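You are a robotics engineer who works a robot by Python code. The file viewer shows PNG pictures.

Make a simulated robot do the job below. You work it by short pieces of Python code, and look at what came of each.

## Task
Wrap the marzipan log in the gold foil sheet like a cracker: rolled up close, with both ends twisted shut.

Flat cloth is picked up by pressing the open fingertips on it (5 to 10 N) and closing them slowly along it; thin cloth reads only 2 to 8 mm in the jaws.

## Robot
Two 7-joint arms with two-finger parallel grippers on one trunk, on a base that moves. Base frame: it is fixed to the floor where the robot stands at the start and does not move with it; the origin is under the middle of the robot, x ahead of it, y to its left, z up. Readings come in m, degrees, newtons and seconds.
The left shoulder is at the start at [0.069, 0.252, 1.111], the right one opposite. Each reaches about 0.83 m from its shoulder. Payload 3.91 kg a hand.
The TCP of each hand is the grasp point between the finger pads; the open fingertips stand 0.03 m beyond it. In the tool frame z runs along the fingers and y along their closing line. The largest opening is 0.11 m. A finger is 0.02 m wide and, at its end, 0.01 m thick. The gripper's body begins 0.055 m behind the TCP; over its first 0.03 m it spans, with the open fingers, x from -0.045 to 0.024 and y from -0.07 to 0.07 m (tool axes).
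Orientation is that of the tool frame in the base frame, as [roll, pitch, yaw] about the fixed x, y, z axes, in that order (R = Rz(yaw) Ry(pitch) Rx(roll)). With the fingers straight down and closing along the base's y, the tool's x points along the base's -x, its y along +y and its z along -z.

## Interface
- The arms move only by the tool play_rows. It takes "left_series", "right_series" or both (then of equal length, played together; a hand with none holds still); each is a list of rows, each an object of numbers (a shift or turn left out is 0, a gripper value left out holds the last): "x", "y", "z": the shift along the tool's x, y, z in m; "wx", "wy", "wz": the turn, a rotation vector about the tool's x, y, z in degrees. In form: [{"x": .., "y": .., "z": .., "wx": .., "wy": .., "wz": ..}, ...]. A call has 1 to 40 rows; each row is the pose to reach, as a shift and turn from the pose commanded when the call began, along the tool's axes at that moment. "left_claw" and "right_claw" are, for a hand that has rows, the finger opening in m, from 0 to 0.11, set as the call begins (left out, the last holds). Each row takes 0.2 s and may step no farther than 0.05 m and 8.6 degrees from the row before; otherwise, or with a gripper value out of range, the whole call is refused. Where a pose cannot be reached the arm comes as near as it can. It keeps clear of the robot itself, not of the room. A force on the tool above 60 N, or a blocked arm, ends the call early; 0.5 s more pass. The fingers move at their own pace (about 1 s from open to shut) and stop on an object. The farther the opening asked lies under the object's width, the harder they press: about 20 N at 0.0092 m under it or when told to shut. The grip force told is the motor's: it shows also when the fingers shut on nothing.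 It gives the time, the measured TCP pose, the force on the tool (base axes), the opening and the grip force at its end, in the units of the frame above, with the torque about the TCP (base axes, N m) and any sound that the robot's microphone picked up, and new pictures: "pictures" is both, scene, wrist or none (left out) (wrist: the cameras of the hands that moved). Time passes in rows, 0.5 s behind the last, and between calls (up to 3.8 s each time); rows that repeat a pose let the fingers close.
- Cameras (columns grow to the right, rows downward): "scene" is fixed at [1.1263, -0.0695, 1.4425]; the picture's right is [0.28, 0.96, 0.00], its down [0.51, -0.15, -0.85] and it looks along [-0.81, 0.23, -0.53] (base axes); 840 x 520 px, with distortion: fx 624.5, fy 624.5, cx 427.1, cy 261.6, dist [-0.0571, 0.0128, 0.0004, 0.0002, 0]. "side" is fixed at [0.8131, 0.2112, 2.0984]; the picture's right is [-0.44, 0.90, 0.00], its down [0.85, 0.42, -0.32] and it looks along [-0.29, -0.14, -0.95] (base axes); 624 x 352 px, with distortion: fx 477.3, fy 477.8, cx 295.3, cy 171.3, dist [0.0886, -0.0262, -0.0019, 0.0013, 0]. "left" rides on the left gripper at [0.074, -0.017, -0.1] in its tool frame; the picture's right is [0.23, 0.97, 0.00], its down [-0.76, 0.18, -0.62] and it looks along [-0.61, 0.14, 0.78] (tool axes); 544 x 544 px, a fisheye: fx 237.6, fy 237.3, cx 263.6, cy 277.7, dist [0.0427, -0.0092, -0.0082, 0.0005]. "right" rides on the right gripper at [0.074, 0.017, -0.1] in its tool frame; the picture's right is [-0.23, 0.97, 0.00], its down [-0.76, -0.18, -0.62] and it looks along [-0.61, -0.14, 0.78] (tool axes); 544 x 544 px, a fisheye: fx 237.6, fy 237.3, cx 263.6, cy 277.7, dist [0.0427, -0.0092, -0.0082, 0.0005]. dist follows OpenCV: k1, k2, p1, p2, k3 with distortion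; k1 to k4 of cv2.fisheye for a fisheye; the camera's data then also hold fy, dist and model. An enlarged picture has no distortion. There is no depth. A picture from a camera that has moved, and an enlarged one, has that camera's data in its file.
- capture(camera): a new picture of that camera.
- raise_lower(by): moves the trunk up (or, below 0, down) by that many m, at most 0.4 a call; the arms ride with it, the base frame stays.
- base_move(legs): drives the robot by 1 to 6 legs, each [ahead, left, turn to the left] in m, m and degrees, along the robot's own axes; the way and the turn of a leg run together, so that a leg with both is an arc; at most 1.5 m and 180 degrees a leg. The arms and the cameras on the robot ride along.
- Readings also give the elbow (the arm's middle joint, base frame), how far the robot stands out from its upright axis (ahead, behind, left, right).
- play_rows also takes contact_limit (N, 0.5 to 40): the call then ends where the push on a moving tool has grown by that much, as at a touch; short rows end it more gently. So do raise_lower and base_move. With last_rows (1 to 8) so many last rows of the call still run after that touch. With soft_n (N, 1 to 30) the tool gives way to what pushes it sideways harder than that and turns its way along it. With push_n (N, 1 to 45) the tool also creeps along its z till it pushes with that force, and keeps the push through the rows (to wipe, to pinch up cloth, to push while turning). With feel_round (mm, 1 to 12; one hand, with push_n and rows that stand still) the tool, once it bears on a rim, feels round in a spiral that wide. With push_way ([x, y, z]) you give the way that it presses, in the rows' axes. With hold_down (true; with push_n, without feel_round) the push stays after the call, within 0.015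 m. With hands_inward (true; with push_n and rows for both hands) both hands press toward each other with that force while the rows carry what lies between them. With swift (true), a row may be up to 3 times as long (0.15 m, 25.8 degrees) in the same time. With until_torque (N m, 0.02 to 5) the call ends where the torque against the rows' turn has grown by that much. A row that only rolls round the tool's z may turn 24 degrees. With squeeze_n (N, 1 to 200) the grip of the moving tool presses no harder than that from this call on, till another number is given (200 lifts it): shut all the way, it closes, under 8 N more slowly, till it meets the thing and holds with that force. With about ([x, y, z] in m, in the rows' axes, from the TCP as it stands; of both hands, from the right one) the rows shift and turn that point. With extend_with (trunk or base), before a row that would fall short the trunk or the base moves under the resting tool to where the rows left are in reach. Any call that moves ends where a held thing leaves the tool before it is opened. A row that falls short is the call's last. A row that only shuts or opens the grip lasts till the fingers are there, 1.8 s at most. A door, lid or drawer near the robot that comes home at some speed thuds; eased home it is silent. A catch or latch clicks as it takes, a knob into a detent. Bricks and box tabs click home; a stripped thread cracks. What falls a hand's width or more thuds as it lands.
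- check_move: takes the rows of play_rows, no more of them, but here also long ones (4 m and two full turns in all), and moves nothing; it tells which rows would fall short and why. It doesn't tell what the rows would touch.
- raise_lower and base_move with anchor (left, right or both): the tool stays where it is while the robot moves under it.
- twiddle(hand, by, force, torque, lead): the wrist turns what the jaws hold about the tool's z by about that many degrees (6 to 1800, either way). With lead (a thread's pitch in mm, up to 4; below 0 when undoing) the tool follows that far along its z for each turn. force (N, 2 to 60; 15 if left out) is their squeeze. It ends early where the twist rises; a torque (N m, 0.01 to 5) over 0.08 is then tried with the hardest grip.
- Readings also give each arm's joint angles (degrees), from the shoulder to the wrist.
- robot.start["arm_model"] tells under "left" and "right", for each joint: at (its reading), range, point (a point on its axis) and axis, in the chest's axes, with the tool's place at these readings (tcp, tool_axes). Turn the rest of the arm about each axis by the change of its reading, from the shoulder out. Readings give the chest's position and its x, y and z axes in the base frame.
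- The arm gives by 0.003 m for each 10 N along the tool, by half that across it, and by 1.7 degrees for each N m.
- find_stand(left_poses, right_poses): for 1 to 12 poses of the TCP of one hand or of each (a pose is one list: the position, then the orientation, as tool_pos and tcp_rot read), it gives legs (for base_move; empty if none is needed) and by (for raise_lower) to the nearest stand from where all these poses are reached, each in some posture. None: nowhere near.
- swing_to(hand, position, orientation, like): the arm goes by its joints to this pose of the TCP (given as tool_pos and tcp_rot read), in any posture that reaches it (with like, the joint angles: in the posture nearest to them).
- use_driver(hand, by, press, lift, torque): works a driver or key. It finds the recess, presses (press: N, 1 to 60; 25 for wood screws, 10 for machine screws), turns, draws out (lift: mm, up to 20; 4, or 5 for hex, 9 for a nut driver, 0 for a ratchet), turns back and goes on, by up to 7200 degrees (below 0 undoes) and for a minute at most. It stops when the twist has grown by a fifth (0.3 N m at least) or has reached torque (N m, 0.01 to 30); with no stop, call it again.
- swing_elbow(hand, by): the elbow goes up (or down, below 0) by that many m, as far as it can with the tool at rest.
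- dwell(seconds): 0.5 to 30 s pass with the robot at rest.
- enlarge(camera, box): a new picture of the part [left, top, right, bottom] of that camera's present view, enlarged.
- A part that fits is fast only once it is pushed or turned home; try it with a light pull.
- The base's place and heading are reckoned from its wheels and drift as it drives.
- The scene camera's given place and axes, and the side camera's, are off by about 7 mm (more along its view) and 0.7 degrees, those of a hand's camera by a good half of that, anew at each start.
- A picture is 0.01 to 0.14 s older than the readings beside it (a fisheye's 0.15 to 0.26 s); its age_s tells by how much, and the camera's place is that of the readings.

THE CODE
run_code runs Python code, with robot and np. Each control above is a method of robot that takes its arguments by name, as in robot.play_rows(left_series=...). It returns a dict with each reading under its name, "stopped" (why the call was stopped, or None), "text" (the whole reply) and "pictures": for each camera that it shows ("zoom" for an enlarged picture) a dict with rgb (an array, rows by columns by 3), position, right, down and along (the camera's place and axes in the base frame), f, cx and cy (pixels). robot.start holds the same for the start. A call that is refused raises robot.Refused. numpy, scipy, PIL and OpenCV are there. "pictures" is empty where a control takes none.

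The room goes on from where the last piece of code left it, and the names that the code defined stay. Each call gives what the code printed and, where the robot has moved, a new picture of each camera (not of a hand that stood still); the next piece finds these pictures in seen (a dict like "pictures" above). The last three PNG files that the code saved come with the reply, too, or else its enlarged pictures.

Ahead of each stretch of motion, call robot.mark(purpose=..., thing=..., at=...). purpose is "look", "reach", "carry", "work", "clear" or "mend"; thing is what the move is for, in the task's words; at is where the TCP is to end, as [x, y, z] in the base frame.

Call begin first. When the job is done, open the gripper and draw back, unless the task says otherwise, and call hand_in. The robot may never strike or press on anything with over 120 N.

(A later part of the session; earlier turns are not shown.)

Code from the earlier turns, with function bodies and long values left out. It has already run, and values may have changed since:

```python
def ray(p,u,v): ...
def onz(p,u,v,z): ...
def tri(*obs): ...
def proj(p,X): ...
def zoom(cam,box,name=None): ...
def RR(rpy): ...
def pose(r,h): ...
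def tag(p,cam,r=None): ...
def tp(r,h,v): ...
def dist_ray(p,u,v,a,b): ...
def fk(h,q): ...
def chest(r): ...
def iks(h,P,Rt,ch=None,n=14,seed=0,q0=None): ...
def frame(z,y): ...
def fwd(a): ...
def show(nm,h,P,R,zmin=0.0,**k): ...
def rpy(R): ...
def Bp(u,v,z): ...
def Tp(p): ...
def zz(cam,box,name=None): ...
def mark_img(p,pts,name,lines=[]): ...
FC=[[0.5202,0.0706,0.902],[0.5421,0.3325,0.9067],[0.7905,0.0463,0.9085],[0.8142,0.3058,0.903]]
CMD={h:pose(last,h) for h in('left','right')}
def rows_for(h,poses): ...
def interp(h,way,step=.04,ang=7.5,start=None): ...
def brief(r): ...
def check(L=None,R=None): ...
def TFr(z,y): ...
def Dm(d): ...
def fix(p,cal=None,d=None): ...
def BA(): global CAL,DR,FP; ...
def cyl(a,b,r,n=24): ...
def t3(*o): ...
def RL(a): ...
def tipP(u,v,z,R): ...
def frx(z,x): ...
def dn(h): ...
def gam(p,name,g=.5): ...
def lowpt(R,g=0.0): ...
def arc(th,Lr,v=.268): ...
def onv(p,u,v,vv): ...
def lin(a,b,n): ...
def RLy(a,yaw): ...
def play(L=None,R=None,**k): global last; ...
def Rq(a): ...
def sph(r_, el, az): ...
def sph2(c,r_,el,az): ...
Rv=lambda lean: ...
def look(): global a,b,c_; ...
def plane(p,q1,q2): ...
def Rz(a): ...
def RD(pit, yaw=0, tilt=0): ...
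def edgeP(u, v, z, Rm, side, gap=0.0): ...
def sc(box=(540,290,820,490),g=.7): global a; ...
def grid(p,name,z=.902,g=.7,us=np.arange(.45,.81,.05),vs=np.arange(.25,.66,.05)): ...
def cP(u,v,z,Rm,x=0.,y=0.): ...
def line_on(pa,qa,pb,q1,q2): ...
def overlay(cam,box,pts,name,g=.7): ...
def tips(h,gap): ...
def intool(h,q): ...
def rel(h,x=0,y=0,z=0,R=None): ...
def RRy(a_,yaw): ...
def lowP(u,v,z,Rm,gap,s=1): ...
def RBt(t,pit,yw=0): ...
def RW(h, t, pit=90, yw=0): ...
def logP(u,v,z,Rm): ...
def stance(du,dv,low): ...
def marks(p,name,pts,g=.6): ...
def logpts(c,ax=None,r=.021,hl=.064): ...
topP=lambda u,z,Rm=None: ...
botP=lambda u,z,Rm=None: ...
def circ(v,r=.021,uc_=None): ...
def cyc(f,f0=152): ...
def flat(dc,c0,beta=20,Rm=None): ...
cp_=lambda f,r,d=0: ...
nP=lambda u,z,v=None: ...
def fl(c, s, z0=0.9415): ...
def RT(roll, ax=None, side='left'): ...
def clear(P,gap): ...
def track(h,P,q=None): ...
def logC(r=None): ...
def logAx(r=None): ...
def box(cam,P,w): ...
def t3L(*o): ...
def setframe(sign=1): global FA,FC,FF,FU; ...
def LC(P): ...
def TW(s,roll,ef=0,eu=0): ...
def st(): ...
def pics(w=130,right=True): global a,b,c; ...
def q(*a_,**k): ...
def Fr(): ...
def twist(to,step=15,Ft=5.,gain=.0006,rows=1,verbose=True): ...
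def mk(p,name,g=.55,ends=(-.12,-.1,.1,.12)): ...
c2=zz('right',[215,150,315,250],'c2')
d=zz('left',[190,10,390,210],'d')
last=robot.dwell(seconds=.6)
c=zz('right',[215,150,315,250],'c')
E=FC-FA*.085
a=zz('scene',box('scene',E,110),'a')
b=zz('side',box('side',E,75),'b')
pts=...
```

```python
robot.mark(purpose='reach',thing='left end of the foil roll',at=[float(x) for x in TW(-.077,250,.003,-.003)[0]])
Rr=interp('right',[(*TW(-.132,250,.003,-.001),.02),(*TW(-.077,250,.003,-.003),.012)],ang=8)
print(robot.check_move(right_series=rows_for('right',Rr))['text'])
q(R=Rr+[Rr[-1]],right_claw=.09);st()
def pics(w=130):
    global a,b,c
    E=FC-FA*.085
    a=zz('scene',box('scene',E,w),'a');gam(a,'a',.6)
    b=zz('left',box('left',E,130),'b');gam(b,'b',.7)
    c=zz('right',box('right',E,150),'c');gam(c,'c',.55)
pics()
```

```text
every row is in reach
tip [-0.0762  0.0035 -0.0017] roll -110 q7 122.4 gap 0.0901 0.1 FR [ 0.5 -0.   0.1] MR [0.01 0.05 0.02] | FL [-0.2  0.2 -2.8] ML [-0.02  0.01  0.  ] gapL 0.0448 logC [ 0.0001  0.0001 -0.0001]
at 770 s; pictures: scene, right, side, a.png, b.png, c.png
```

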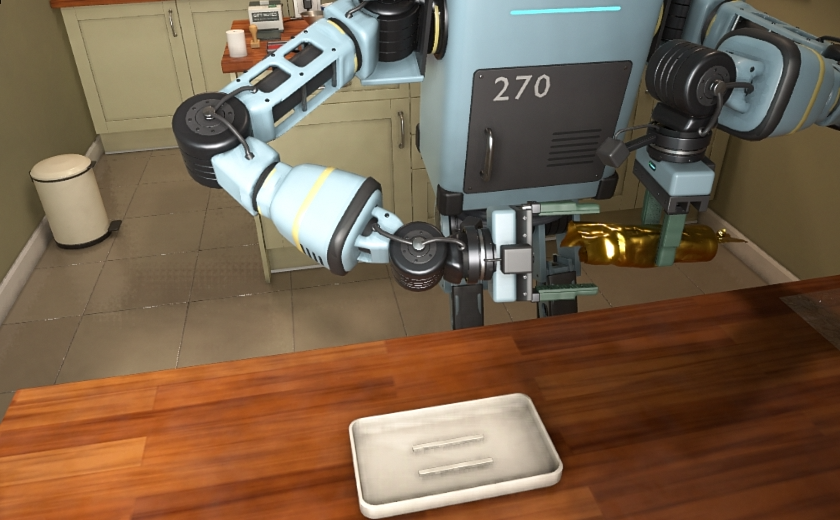

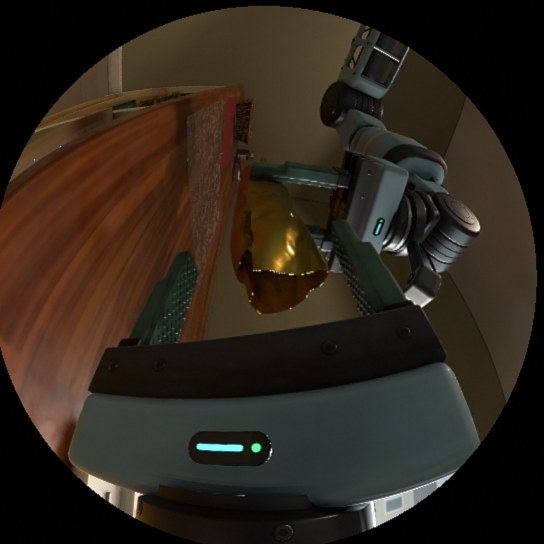

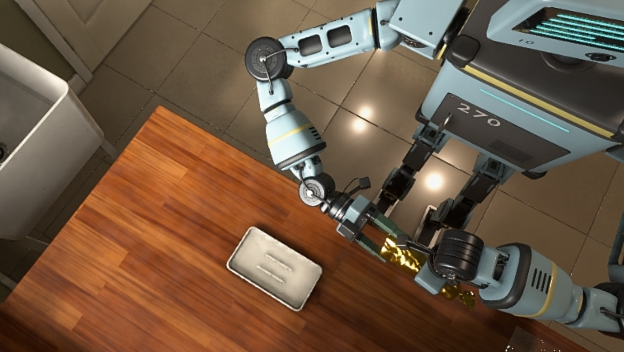

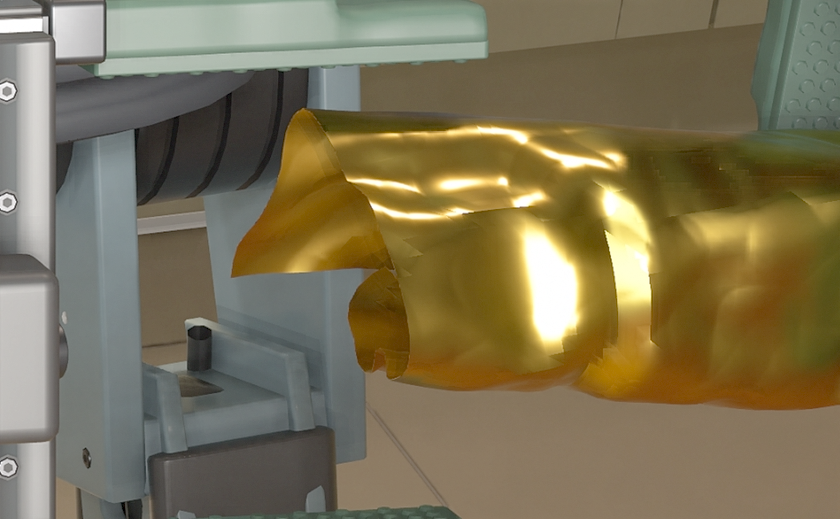

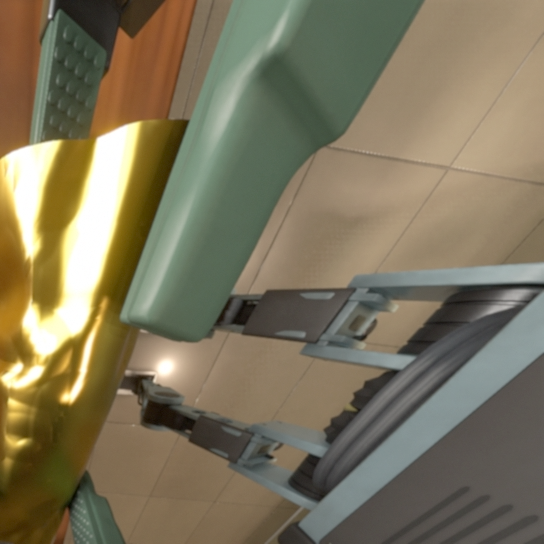

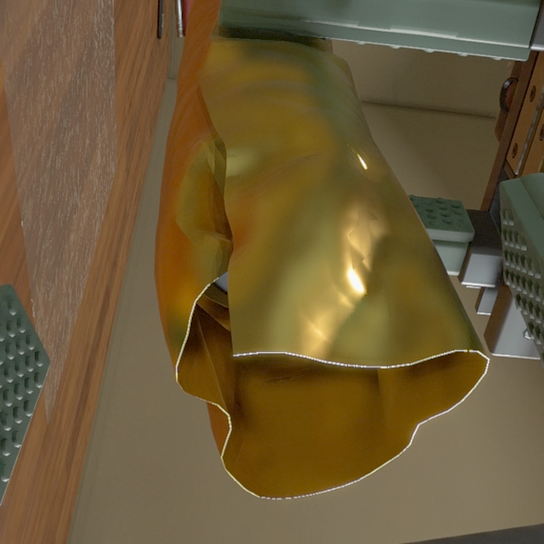

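```python
robot.mark(purpose='work',thing='left end of the foil roll',at=[float(x) for x in TW(-.09,250,0,0)[0]])
q(R=[CMD['right']]*7,right_claw=0.);st()
S=dict(s=-.077,roll=250,ef=.003,eu=-.003)
if last['right_finger_gap']<.006:
    for s,ef,eu in((-.082,.002,-.001),(-.086,.001,0.),(-.090,0,.001),(-.094,0,.001),(-.098,0,.001)):
        P=TW(s,250,ef,eu);q(R=[P,P]);st();S.update(s=s,ef=ef,eu=eu)
        if np.linalg.norm(Fr())>7.5: break
def pics(w=130):
    global a,b,c
    E=FC-FA*.085
    a=zz('scene',box('scene',E,w),'a');gam(a,'a',.6)
    b=zz('left',[210,20,370,180],'b');gam(b,'b',.7)
    c=zz('right',box('right',E,150),'c');gam(c,'c',.55)
pics()
```

```text
tip [-0.076   0.0037 -0.0018] roll -110 q7 122.4 gap 0.0016 20.2 FR [ 0.6 -0.3  0.1] MR [0.   0.01 0.02] | FL [-2.   0.9 -2.2] ML [-0.03  0.07  0.01] gapL 0.0448 logC [ 0.0001  0.0002 -0.0002]
tip [-0.081   0.0027 -0.001 ] roll -110 q7 122.6 gap 0.0016 19.7 FR [ 3.   0.9 -0.2] MR [-0.03  0.04  0.  ] | FL [-1.9  0.2 -2.3] ML [ 0.02 -0.05  0.04] gapL 0.0448 logC [-0.0005  0.0002 -0.0001]
tip [-0.0846  0.0015  0.0013] roll -110 q7 122.6 gap 0.0016 20.4 FR [2.7 0.2 0.4] MR [-0.01  0.01 -0.05] | FL [-3.1  0.7 -1.6] ML [ 0.01 -0.08 -0.03] gapL 0.0448 logC [-0.0005  0.0001 -0.0002]
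tip [-0.0891  0.0011  0.0021] roll -110 q7 122.6 gap 0.0016 19.5 FR [ 4.5  1.1 -1.1] MR [-0.01  0.02 -0.05] | FL [-4.4 -1.3 -2.8] ML [ 0.04 -0.09 -0.04] gapL 0.0448 logC [-0.0004 -0.0005  0.001 ]
tip [-0.0903  0.0009  0.0015] roll -110 q7 122.7 gap 0.0016 20.2 FR [ 5.9  0.4 -0. ] MR [-0.02  0.02 -0.07] | FL [-5.2 -0.4 -1.9] ML [ 0.06 -0.09 -0.02] gapL 0.0448 logC [-0.0009 -0.0006  0.0011]
tip [-0.0941  0.0002  0.0024] roll -110 q7 122.8 gap 0.0016 19.5 FR [ 7.   1.  -0.5] MR [-0.02 -0.01 -0.07] | FL [-7.7 -1.5 -2.8] ML [ 0.02 -0.1  -0.  ] gapL 0.0448 logC [-0.002  -0.0012  0.001 ]
at 775 s; pictures: scene, right, side, a.png, b.png, c.png
```

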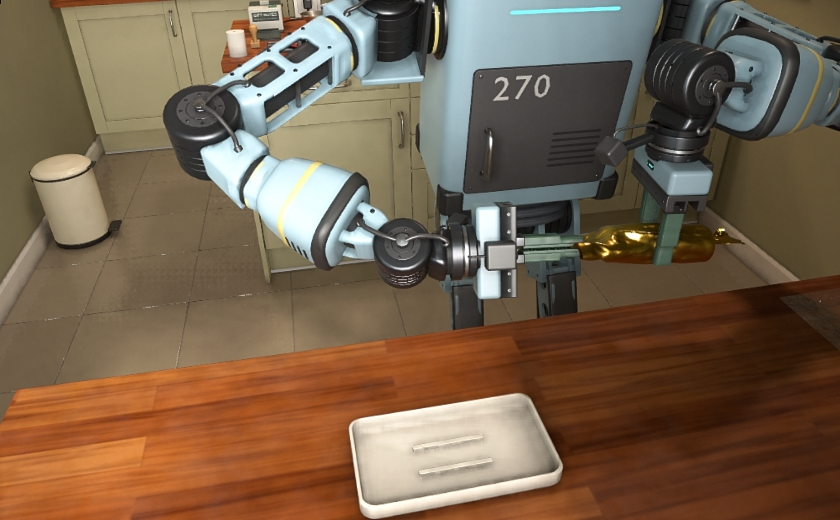

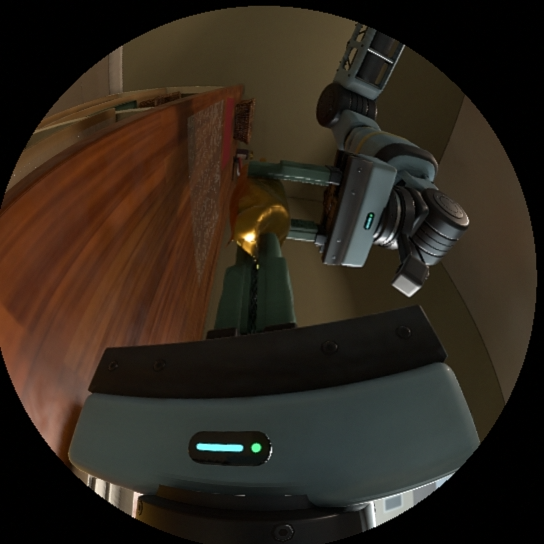

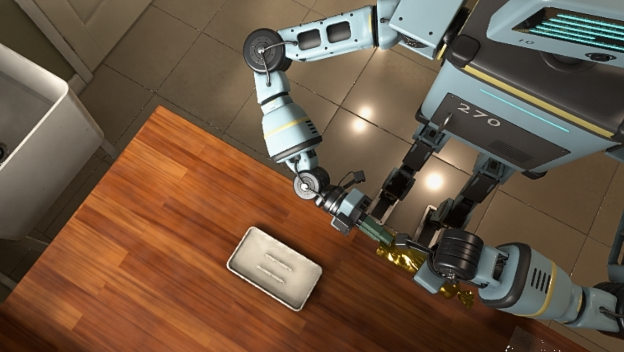

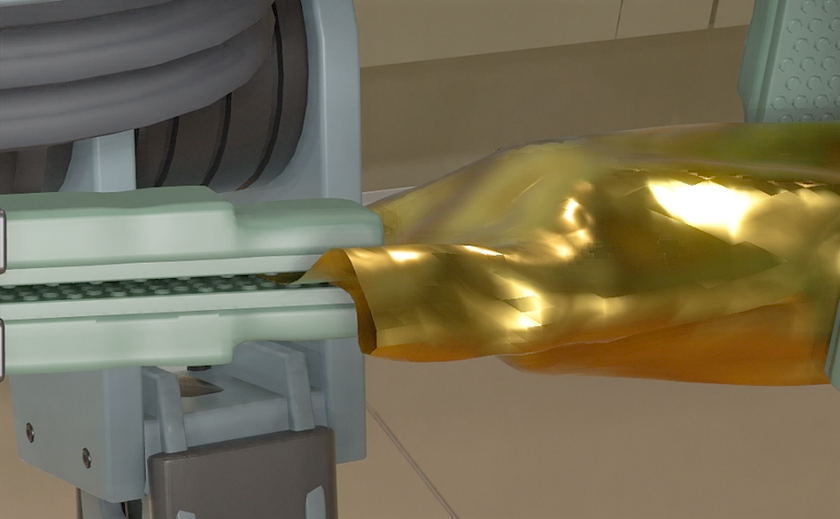

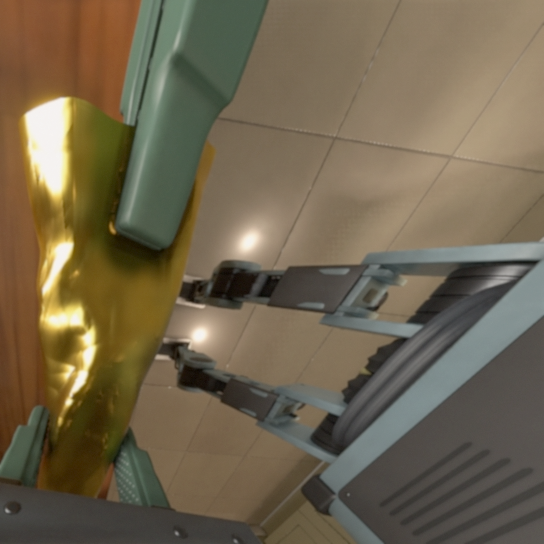

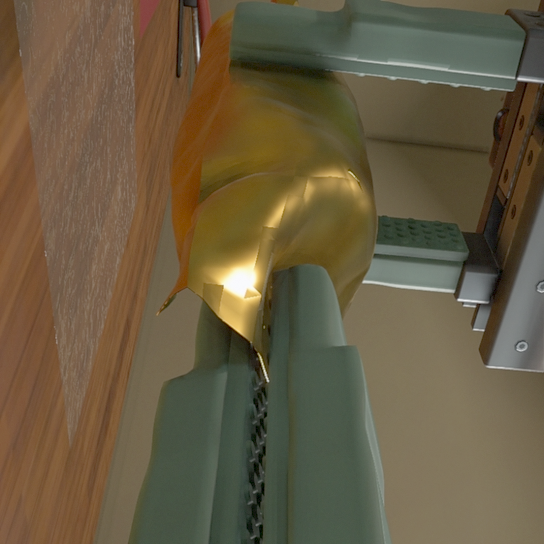

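```python
P=TW(-.1025,250,0,.001);q(R=[P,P]);st()
P0=TW(-.096,250,0,.001);P1=TW(-.096,250,.003,.001);P2=TW(-.095,250,.005,.002)
q(R=[P0]);
q(R=[P0,P0,P0,P1,P2]+[TW(-.095,r_,.005,.002) for r_ in np.linspace(250,165,6)[1:]],right_claw=.095);st()
pics()
```

```text
tip [-0.0982 -0.0002  0.0022] roll -110 q7 122.8 gap 0.0014 20.1 FR [ 9.8  0.9 -0.7] MR [ 0.    0.02 -0.1 ] | FL [-10.   -1.7  -1.8] ML [-0.   -0.19 -0.04] gapL 0.0448 logC [-0.0031 -0.0012  0.0007]
tip [-0.0952  0.0045  0.0017] roll 165 q7 57.3 gap 0.0951 0.1 FR [-0.2  0.1  0.2] MR [-0.01 -0.06 -0.03] | FL [-0.4 -0.5 -2.3] ML [ 0.02 -0.   -0.02] gapL 0.0448 logC [0.0005 0.0009 0.0006]
at 779 s; pictures: scene, right, side, a.png, b.png, c.png
```

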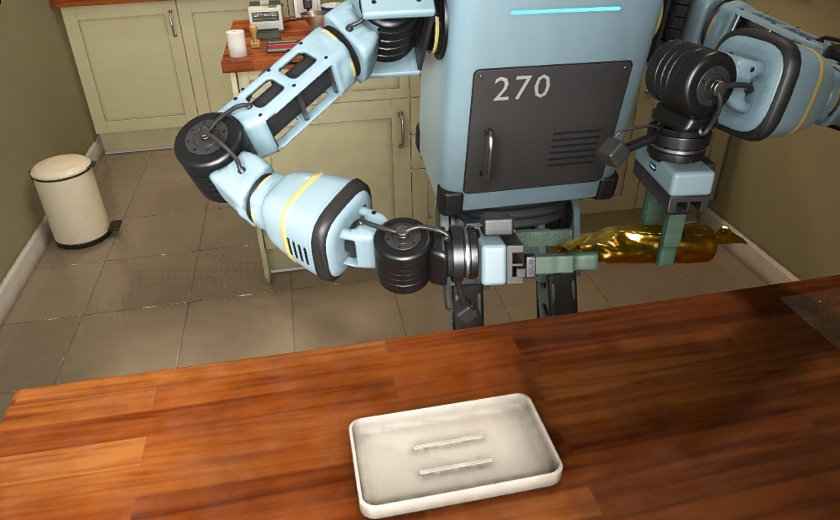

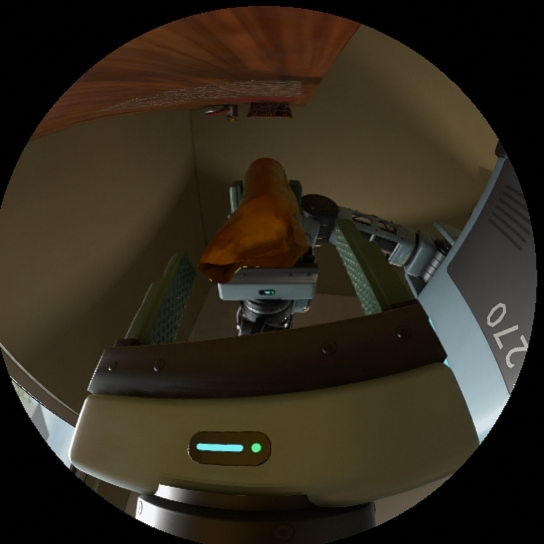

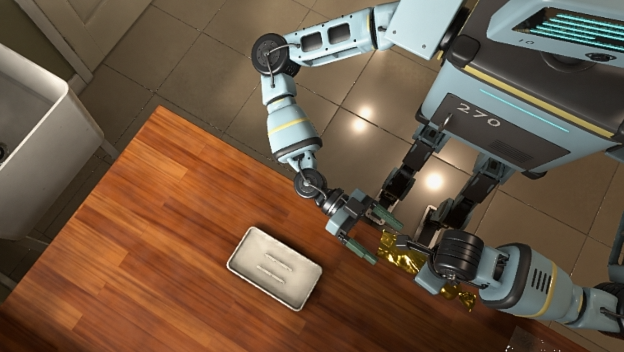

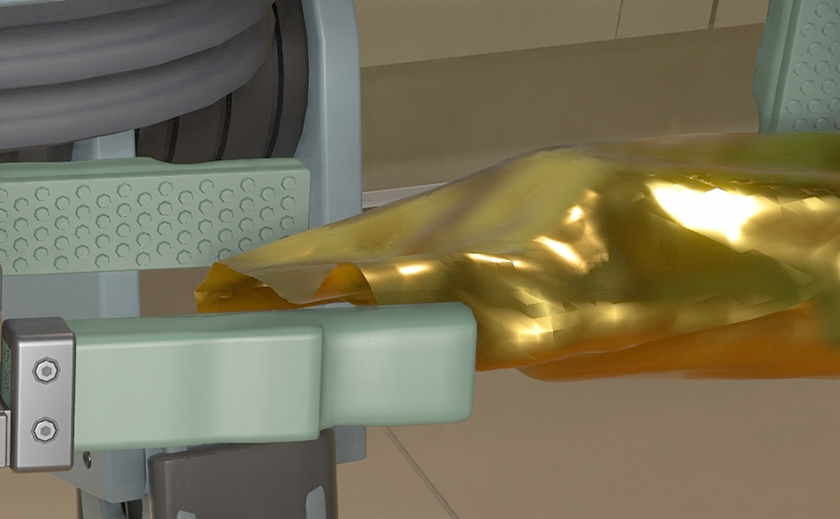

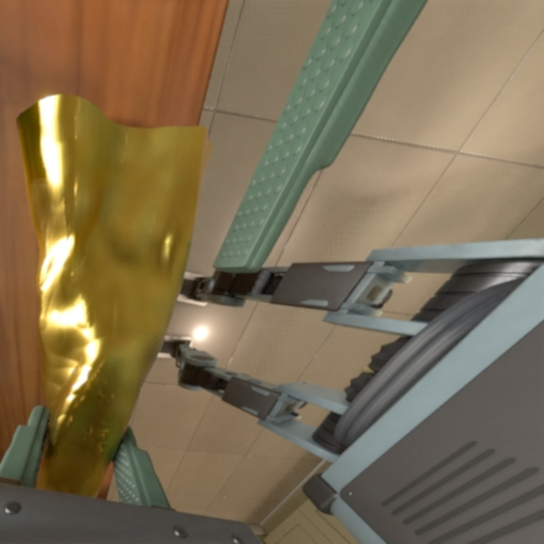

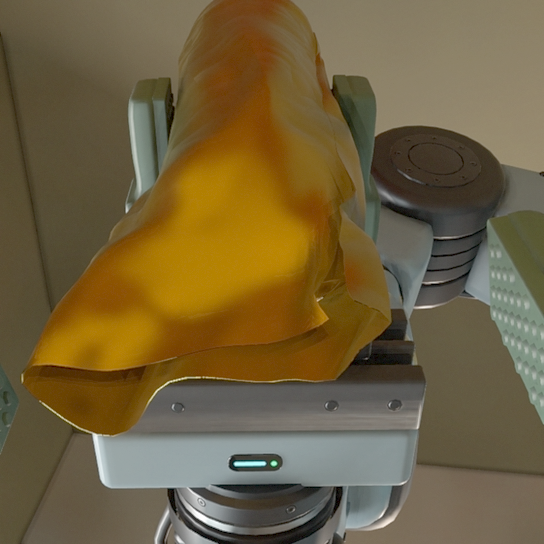

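```python
print('far corner',t3L((c,22,378),(b,17,118)))
print('far top',t3L((c,110,434),(b,60,95),(a,345,262)))
print('near top',t3L((c,335,380),(b,207,127),(a,217,262)))
print('near low',t3L((c,390,320),(a,195,292)))
print('mid',t3L((c,165,385),(b,120,125),(a,300,303)))
o,d_=ray(fix(c),328,320);print('bottom corner on up=0,-.005',[LC(o+d_*((h_-(o-FC)@FU)/(d_@FU))) for h_ in(0,-.004)])
o,d_=ray(fix(c),170,357);print('bottom rim',[LC(o+d_*((h_-(o-FC)@FU)/(d_@FU))) for h_ in(0.005,0)])
b2=zz('side',box('side',FC-FA*.085,75),'b2');marks(b2,'b2',logpts(FC,FA,hl=.064)+[('%d'%round(s*100),FC+FA*s) for s in(-.12,-.1,-.08)],g=.6)
```

```text
far corner (array([-0.103 ,  0.0439,  0.0075]), array([0.0031, 0.0031]))
far top (array([-0.1077,  0.0285,  0.0177]), array([0.0018, 0.0039, 0.0032]))
near top (array([-0.1194, -0.0128, -0.005 ]), array([0.003 , 0.0034, 0.0023]))
near low (array([-0.1228, -0.0174, -0.0164]), array([0.0017, 0.0017]))
mid (array([-0.1118,  0.0151,  0.0018]), array([0.0038, 0.0042, 0.0018]))
bottom corner on up=0,-.005 [array([-0.0945, -0.0111,  0.    ]), array([-0.1009, -0.0102, -0.004 ])]
bottom rim [array([-0.1014,  0.0187,  0.005 ]), array([-0.1085,  0.018 , -0.    ])]
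at 779 s; pictures: b2.png
```

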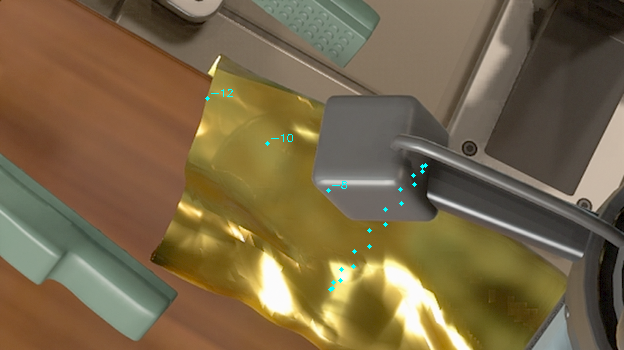

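```python
Pa=TW(-.090,162,.005,.0);Pb=TW(-.0845,160,.005,-.0005)
q(R=[Pa,Pb])
q(R=[Pb]*7,right_claw=0.);st()
S.update(s=-.0845,roll=160,ef=.005,eu=-.0005)
if last['right_finger_gap']<.006:
    for s,ef,eu in((-.089,.003,0.),(-.093,.001,.0005),(-.0965,0,.001),(-.100,0,.001)):
        P=TW(s,160,ef,eu);q(R=[P,P]);st();S.update(s=s,ef=ef,eu=eu)
        if Fr()[0]>6: break
pics()
```

```text
tip [-0.0846  0.0049 -0.0002] roll 160 q7 54.4 gap 0.0027 4.8 FR [ 1.4 -1.6 -0. ] MR [-0.01  0.02  0.06] | FL [-2.3  2.1 -2.5] ML [-0.04 -0.03  0.17] gapL 0.0448 logC [0.0002 0.0012 0.0007]
tip [-0.0883  0.004  -0.0003] roll 160 q7 54.3 gap 0.0022 4.4 FR [ 3.7 -1.2 -0.2] MR [0.01 0.03 0.05] | FL [-3.2  1.7 -2.4] ML [-0.04 -0.03  0.16] gapL 0.0448 logC [ 0.0006  0.     -0.001 ]
tip [-0.0915  0.0011  0.0008] roll 160 q7 54.1 gap 0.0022 3.9 FR [ 4.6 -0.1 -0.9] MR [ 0.01 -0.04  0.11] | FL [-5.2  0.5 -1.9] ML [-0.04 -0.07  0.1 ] gapL 0.0448 logC [ 0.0001 -0.0001 -0.0009]
tip [-0.0941  0.001   0.0005] roll 160 q7 53.9 gap 0.0022 3.8 FR [ 4.4 -0.1 -0.4] MR [ 0.   -0.03  0.01] | FL [-4.6  0.4 -2.1] ML [-0.02 -0.07  0.09] gapL 0.0448 logC [-0.     -0.0003 -0.0009]
tip [-0.0976  0.001   0.002 ] roll 160 q7 53.8 gap 0.002 3.9 FR [ 3.8 -1.6 -0.4] MR [ 0.01 -0.04 -0.03] | FL [-4.1  0.9 -2.3] ML [-0.   -0.11  0.07] gapL 0.0448 logC [ 0.0002 -0.0004 -0.0008]
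at 789 s; pictures: scene, right, side, a.png, b.png, c.png
```

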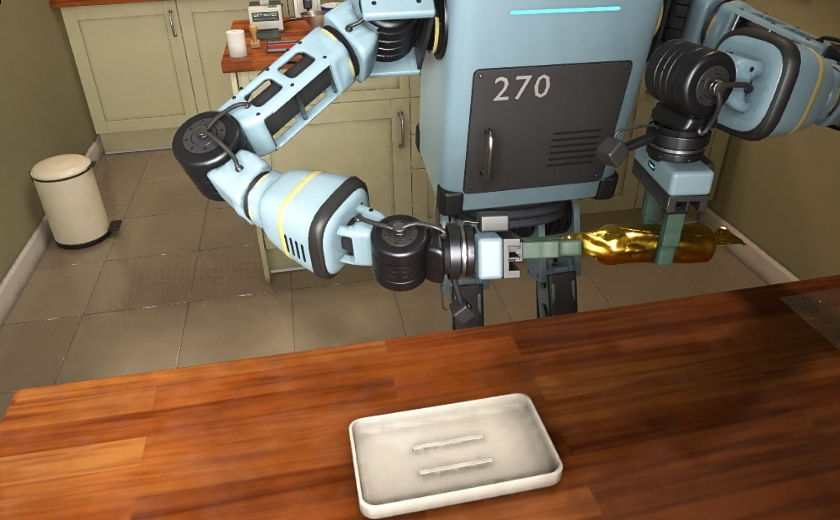

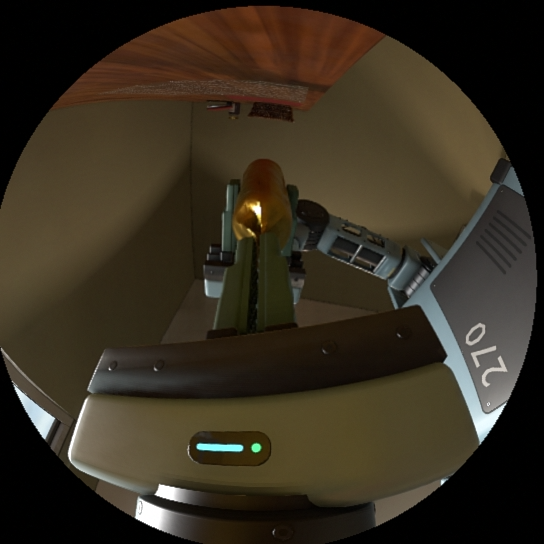

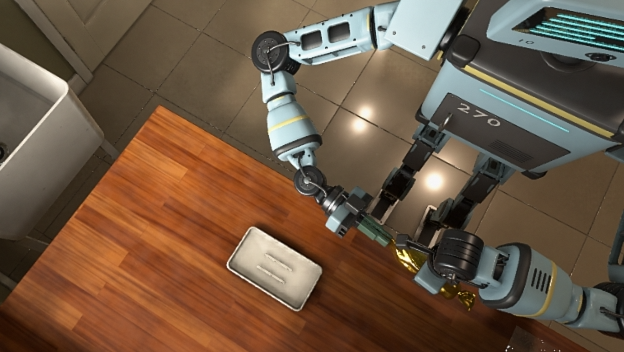

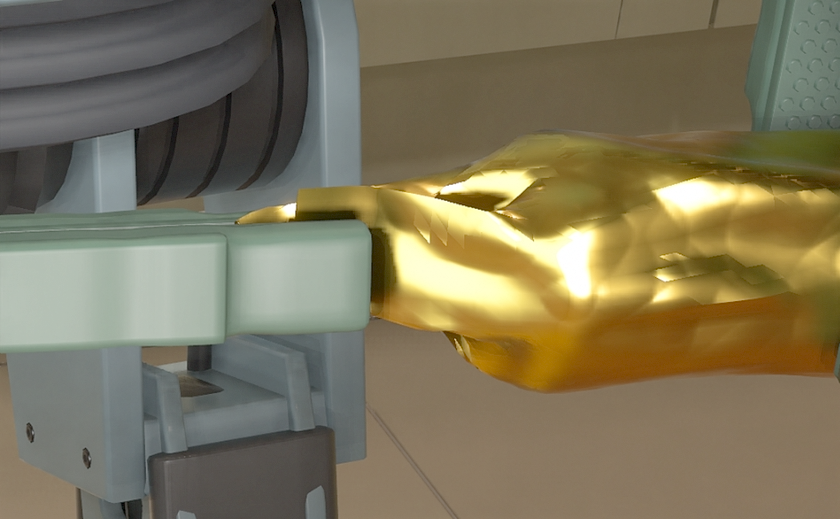

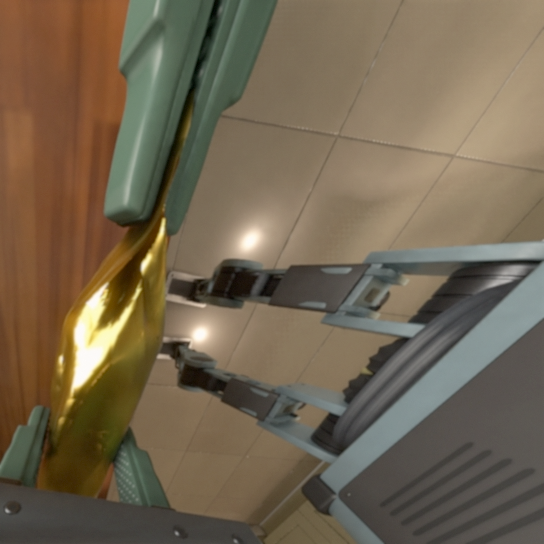

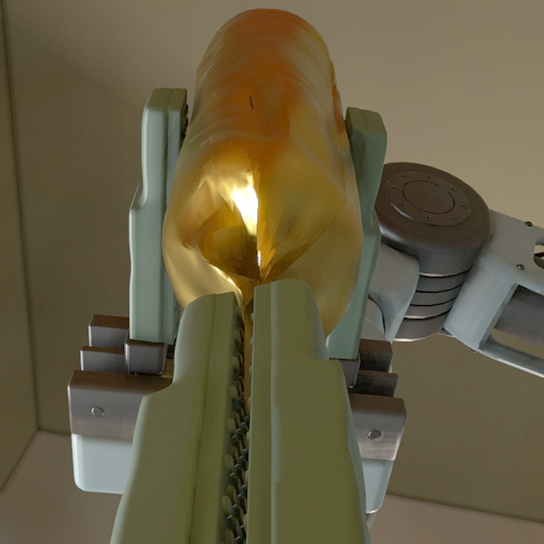

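```python
robot.mark(purpose='mend',thing='left end of the foil roll',at=[float(x) for x in TW(-.082,160,0,-.003)[0]])
P0=TW(-.096,160,0,.001)
q(R=[P0]*3,right_claw=.04);st()
E=FC-FA*.088
a=zz('scene',box('scene',E,90),'a');gam(a,'a',.6)
b=zz('side',box('side',E,60),'b');gam(b,'b',.6)
c=zz('right',box('right',E,90),'c');gam(c,'c',.55)
```

```text
tip [-0.0955  0.0001  0.0027] roll 160 q7 53.5 gap 0.0402 0.0 FR [ 0.5 -0.  -0. ] MR [-0.   -0.01  0.01] | FL [-0.5  0.1 -2. ] ML [-0.05 -0.03  0.02] gapL 0.0448 logC [ 0.0015 -0.0006 -0.0001]
at 790 s; pictures: scene, right, side, a.png, b.png, c.png
```

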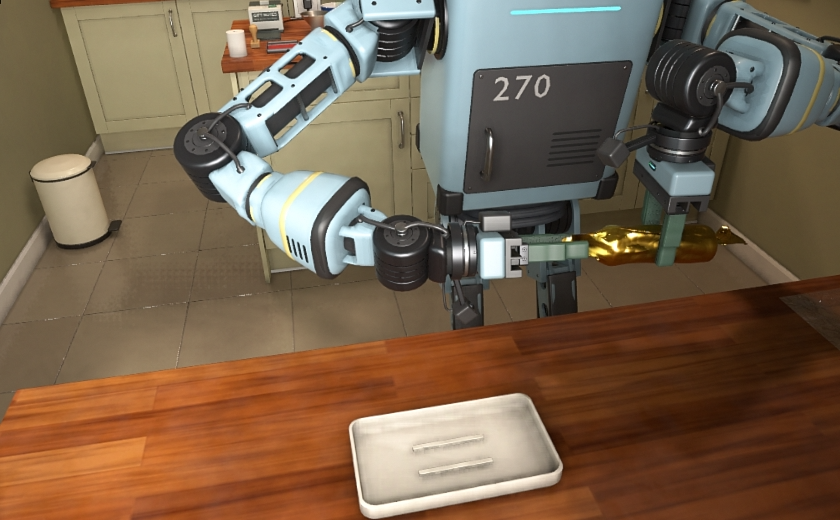

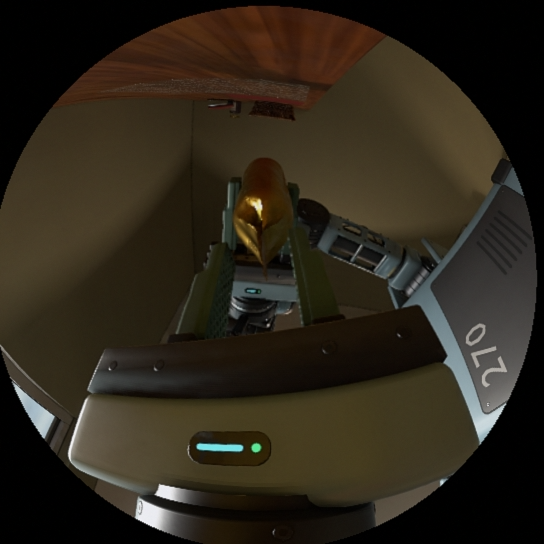

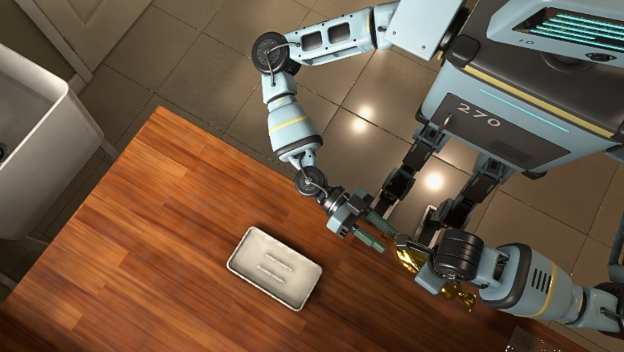

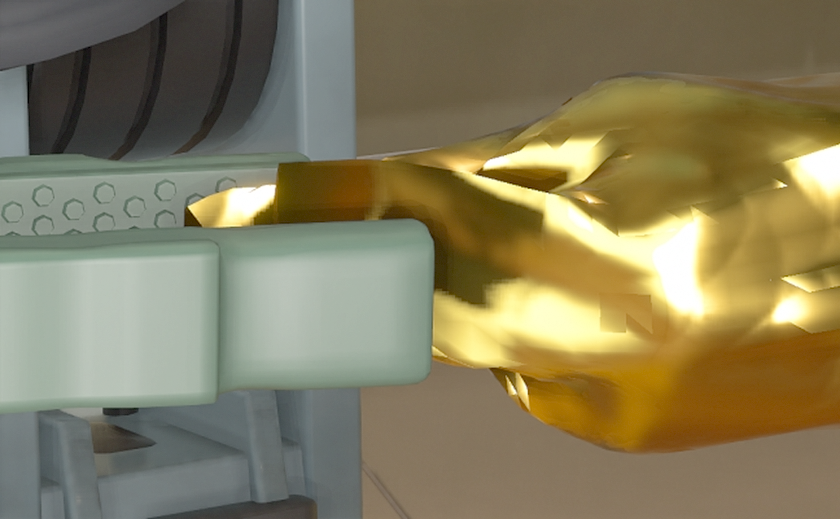

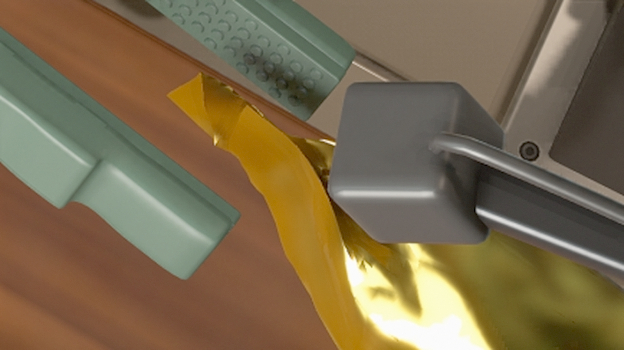

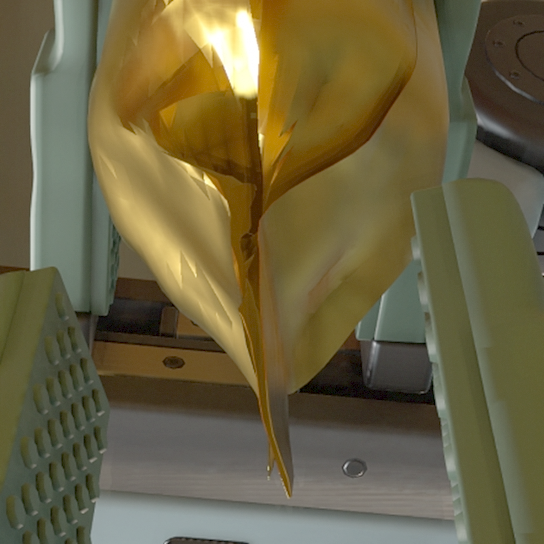

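```python
Pa=TW(-.089,160,0,-.001);Pb=TW(-.0825,160,.001,-.002)
q(R=[Pa,Pb])
q(R=[Pb]*5,right_claw=0.);st()
S.update(s=-.0825,roll=160,ef=.001,eu=-.002)
robot.mark(purpose='work',thing='left end of the foil roll',at=[float(x) for x in TW(-.085,-85,0,0)[0]])
if last['right_gripper_force']>15:
    for s,ef,eu in((-.0865,.001,-.001),(-.090,0,0),(-.093,0,0),(-.096,0,0)):
        P=TW(s,160,ef,eu);q(R=[P,P]);st();S.update(s=s,ef=ef,eu=eu)
        if Fr()[0]>6 or last['right_gripper_force']<15: break
pics()
```

```text
tip [-0.0813  0.0002 -0.0005] roll 160 q7 52.4 gap 0.0022 19.7 FR [ 1.6 -0.4 -0.1] MR [0.   0.   0.05] | FL [-3.6  0.2 -2. ] ML [-0.02 -0.06  0.02] gapL 0.0448 logC [-0.0004  0.0014 -0.0001]
tip [-0.0832 -0.0004 -0.0012] roll 160 q7 52.4 gap 0.0022 20.3 FR [ 6.3 -1.  -0.2] MR [-0.02  0.    0.02] | FL [-6.6  1.8 -2.6] ML [ 0.   -0.12  0.08] gapL 0.0448 logC [-0.0017 -0.0013  0.    ]
at 792 s; pictures: scene, right, side, a.png, b.png, c.png
```

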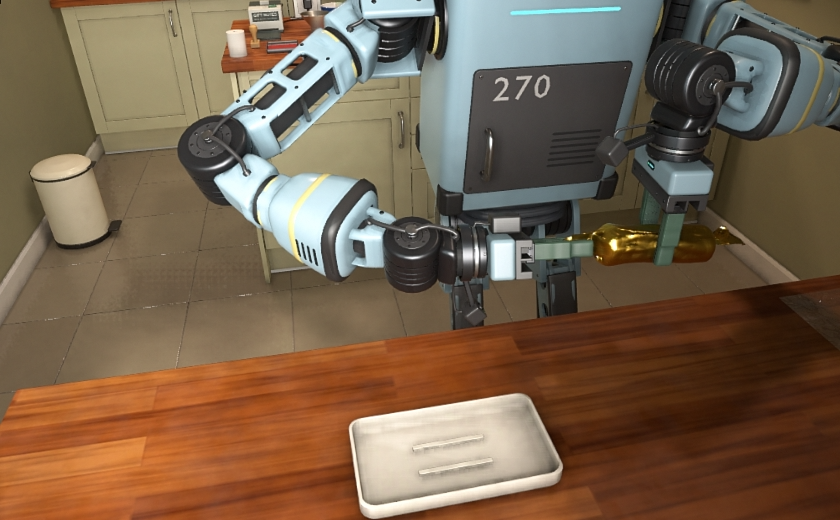

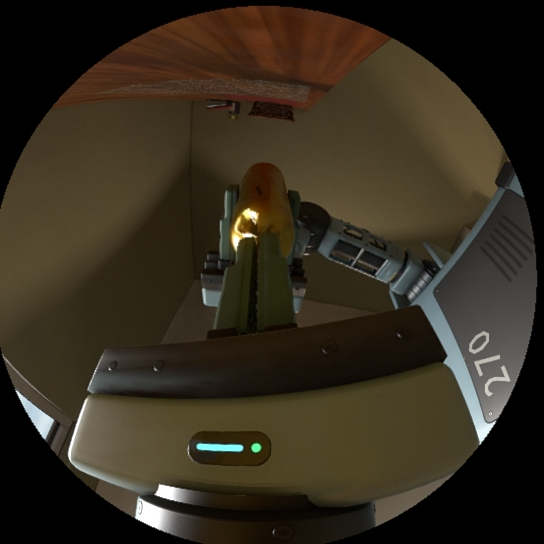

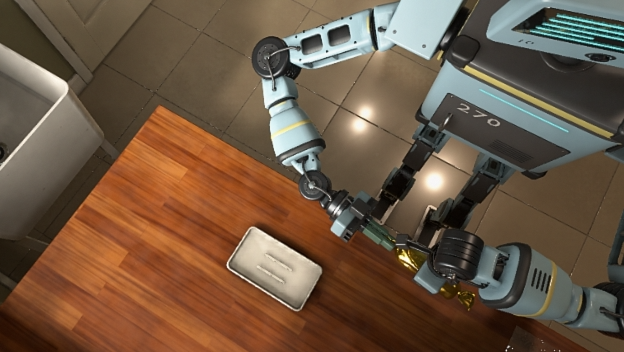

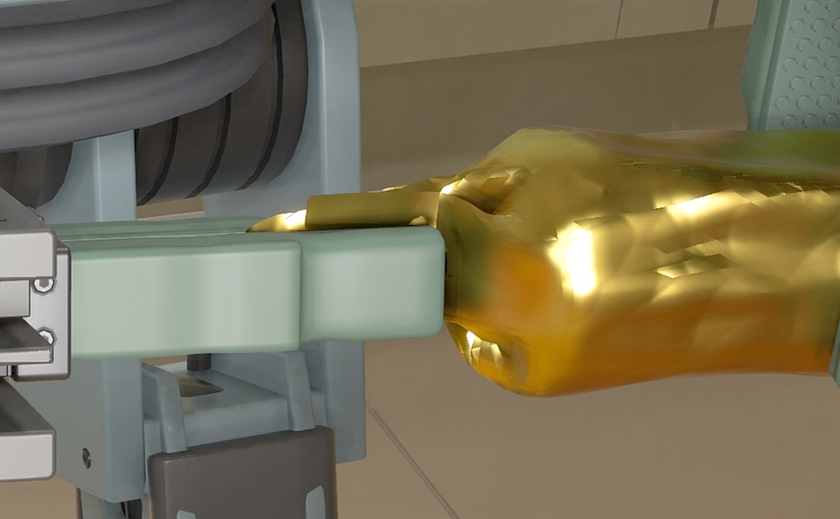

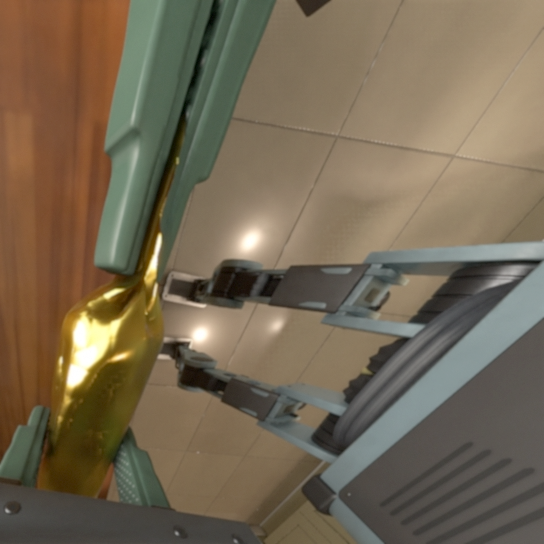

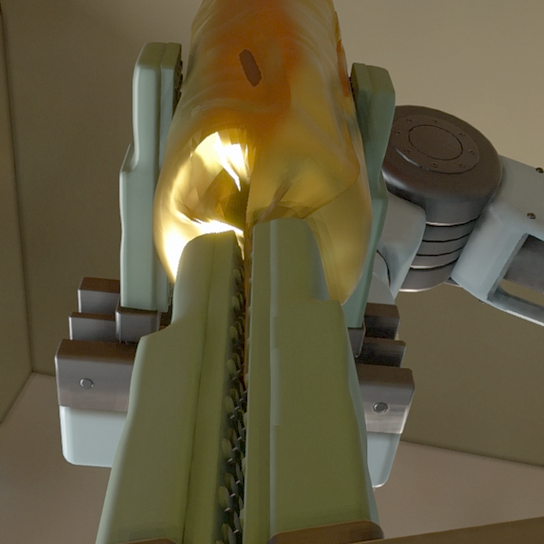

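```python
S['smax']=-.075;S['ef']=0.;S['eu']=-.0005
twist(-20,step=22.5,Ft=6.)
pics()
```

```text
tip [-0.0833 -0.0001 -0.    ] roll 138 q7 35.6 gap 0.0022 20.1 FR [ 6.   0.7 -1.3] MR [ 0.09 -0.04 -0.02] | FL [-6.3 -1.  -2.9] ML [-0.03 -0.13 -0.05] gapL 0.0448 logC [-0.0019 -0.0017 -0.0001]
tip [-0.0832  0.0004 -0.    ] roll 115 q7 18.2 gap 0.0021 19.8 FR [ 6.1  2.5 -1. ] MR [ 0.08 -0.05 -0.08] | FL [-7.4 -1.8 -1.1] ML [-0.03 -0.16 -0.1 ] gapL 0.0448 logC [-0.001  -0.0013 -0.0002]
tip [-0.0827  0.0019  0.0006] roll 92 q7 0.6 gap 0.0021 19.8 FR [ 6.3  2.  -0. ] MR [ 0.06  0.02 -0.12] | FL [-6.1 -2.3 -2.5] ML [-0.05 -0.05 -0.14] gapL 0.0448 logC [-0.0007 -0.0015 -0.0006]
tip [-0.0831  0.0017  0.0008] roll 70 q7 -16.8 gap 0.0021 19.9 FR [6.9 1.8 0.3] MR [ 0.07  0.04 -0.11] | FL [-7.6 -1.1 -3.5] ML [-0.04 -0.08 -0.11] gapL 0.0448 logC [-0.0009 -0.0016 -0.0007]
tip [-0.082   0.0007  0.0011] roll 48 q7 -34.3 gap 0.0021 19.9 FR [5.9 0.7 0.7] MR [ 0.06  0.04 -0.08] | FL [-5.7 -0.5 -3.7] ML [-0.05 -0.02 -0.07] gapL 0.0448 logC [-0.0016 -0.0009  0.0003]
tip [-0.0815 -0.0007  0.0009] roll 25 q7 -53.3 gap 0.0023 20.3 FR [7.5 1.  0.4] MR [ 0.11  0.04 -0.03] | FL [-7.1 -0.  -3.4] ML [-0.09 -0.07 -0.07] gapL 0.0448 logC [-0.002  -0.0008  0.0005]
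tip [-0.0808 -0.0007  0.0009] roll 3 q7 -72.7 gap 0.0024 19.7 FR [ 6.9 -0.   1.7] MR [ 0.1   0.04 -0.01] | FL [-7.1 -0.8 -2.6] ML [-0.13 -0.09  0.  ] gapL 0.0448 logC [-0.0017 -0.0004  0.0005]
tip [-0.0805 -0.001   0.0012] roll -20 q7 -92.1 gap 0.0028 20.0 FR [ 6.4 -0.7 -0.5] MR [ 0.1   0.04 -0.03] | FL [-7.6  0.1 -2.9] ML [-0.13 -0.12  0.04] gapL 0.0449 logC [-0.0018 -0.0014  0.0003]
at 805 s; pictures: scene, right, side, a.png, b.png, c.png
```

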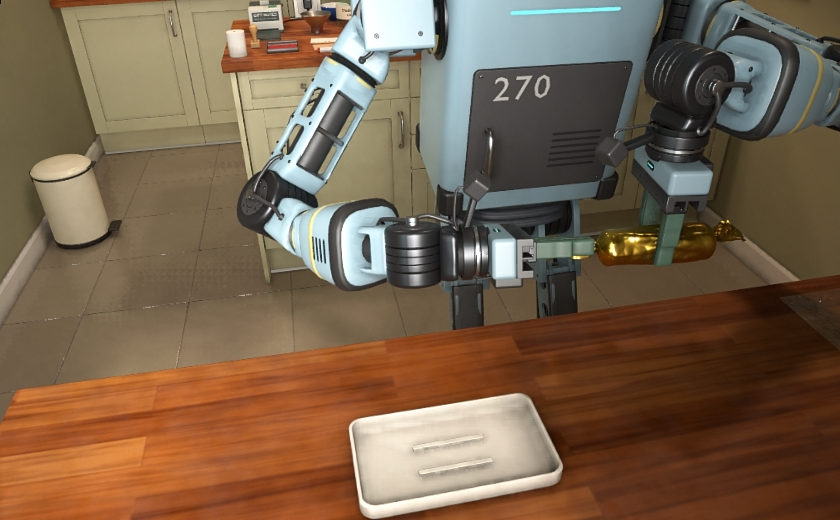

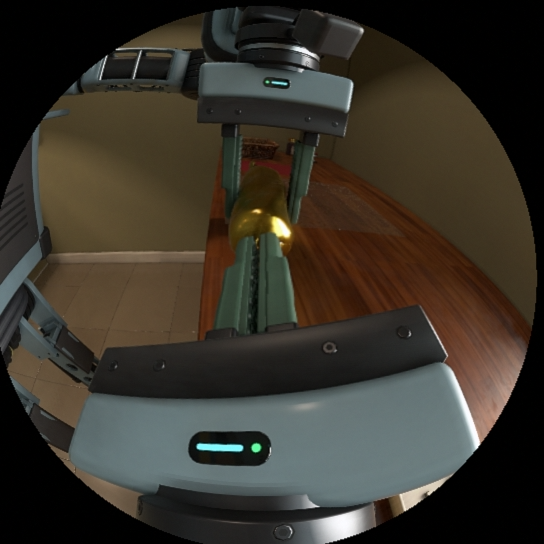

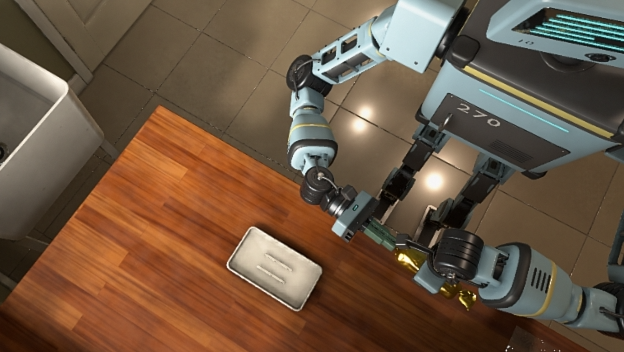

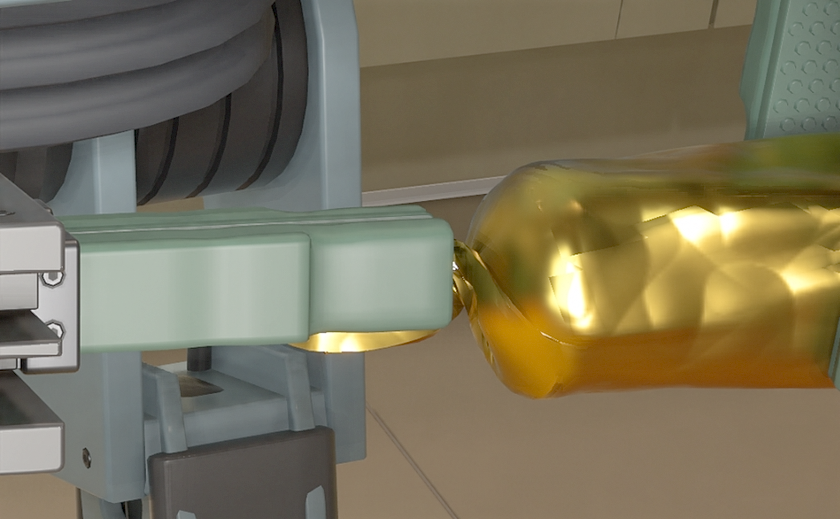

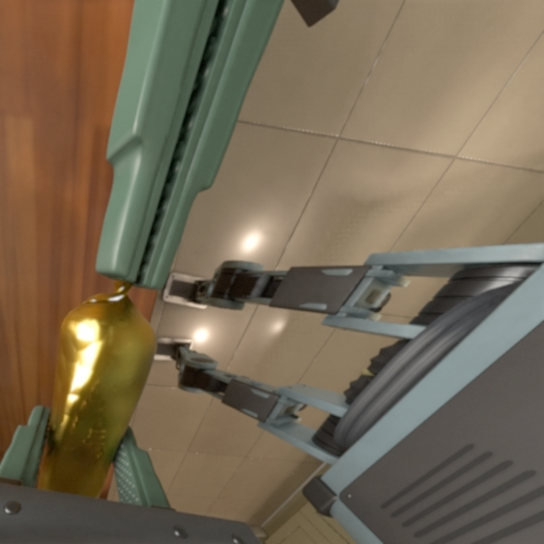

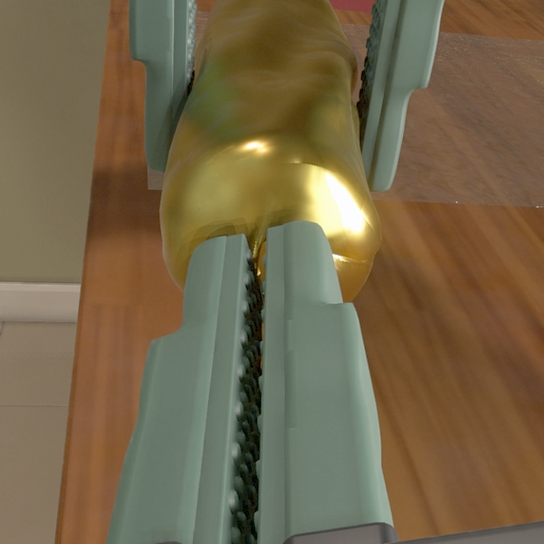

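```python
E2=FC+FA*.085
a1=zz('scene',box('scene',E2,90),'a');gam(a1,'a',.6)
b1=zz('side',box('side',E2,60),'b');gam(b1,'b',.6)
c1=zz('scene',box('scene',FC,250),'c');mk(c1,'c')
```

```text
at 813 s; pictures: a.png, b.png, c.png
```

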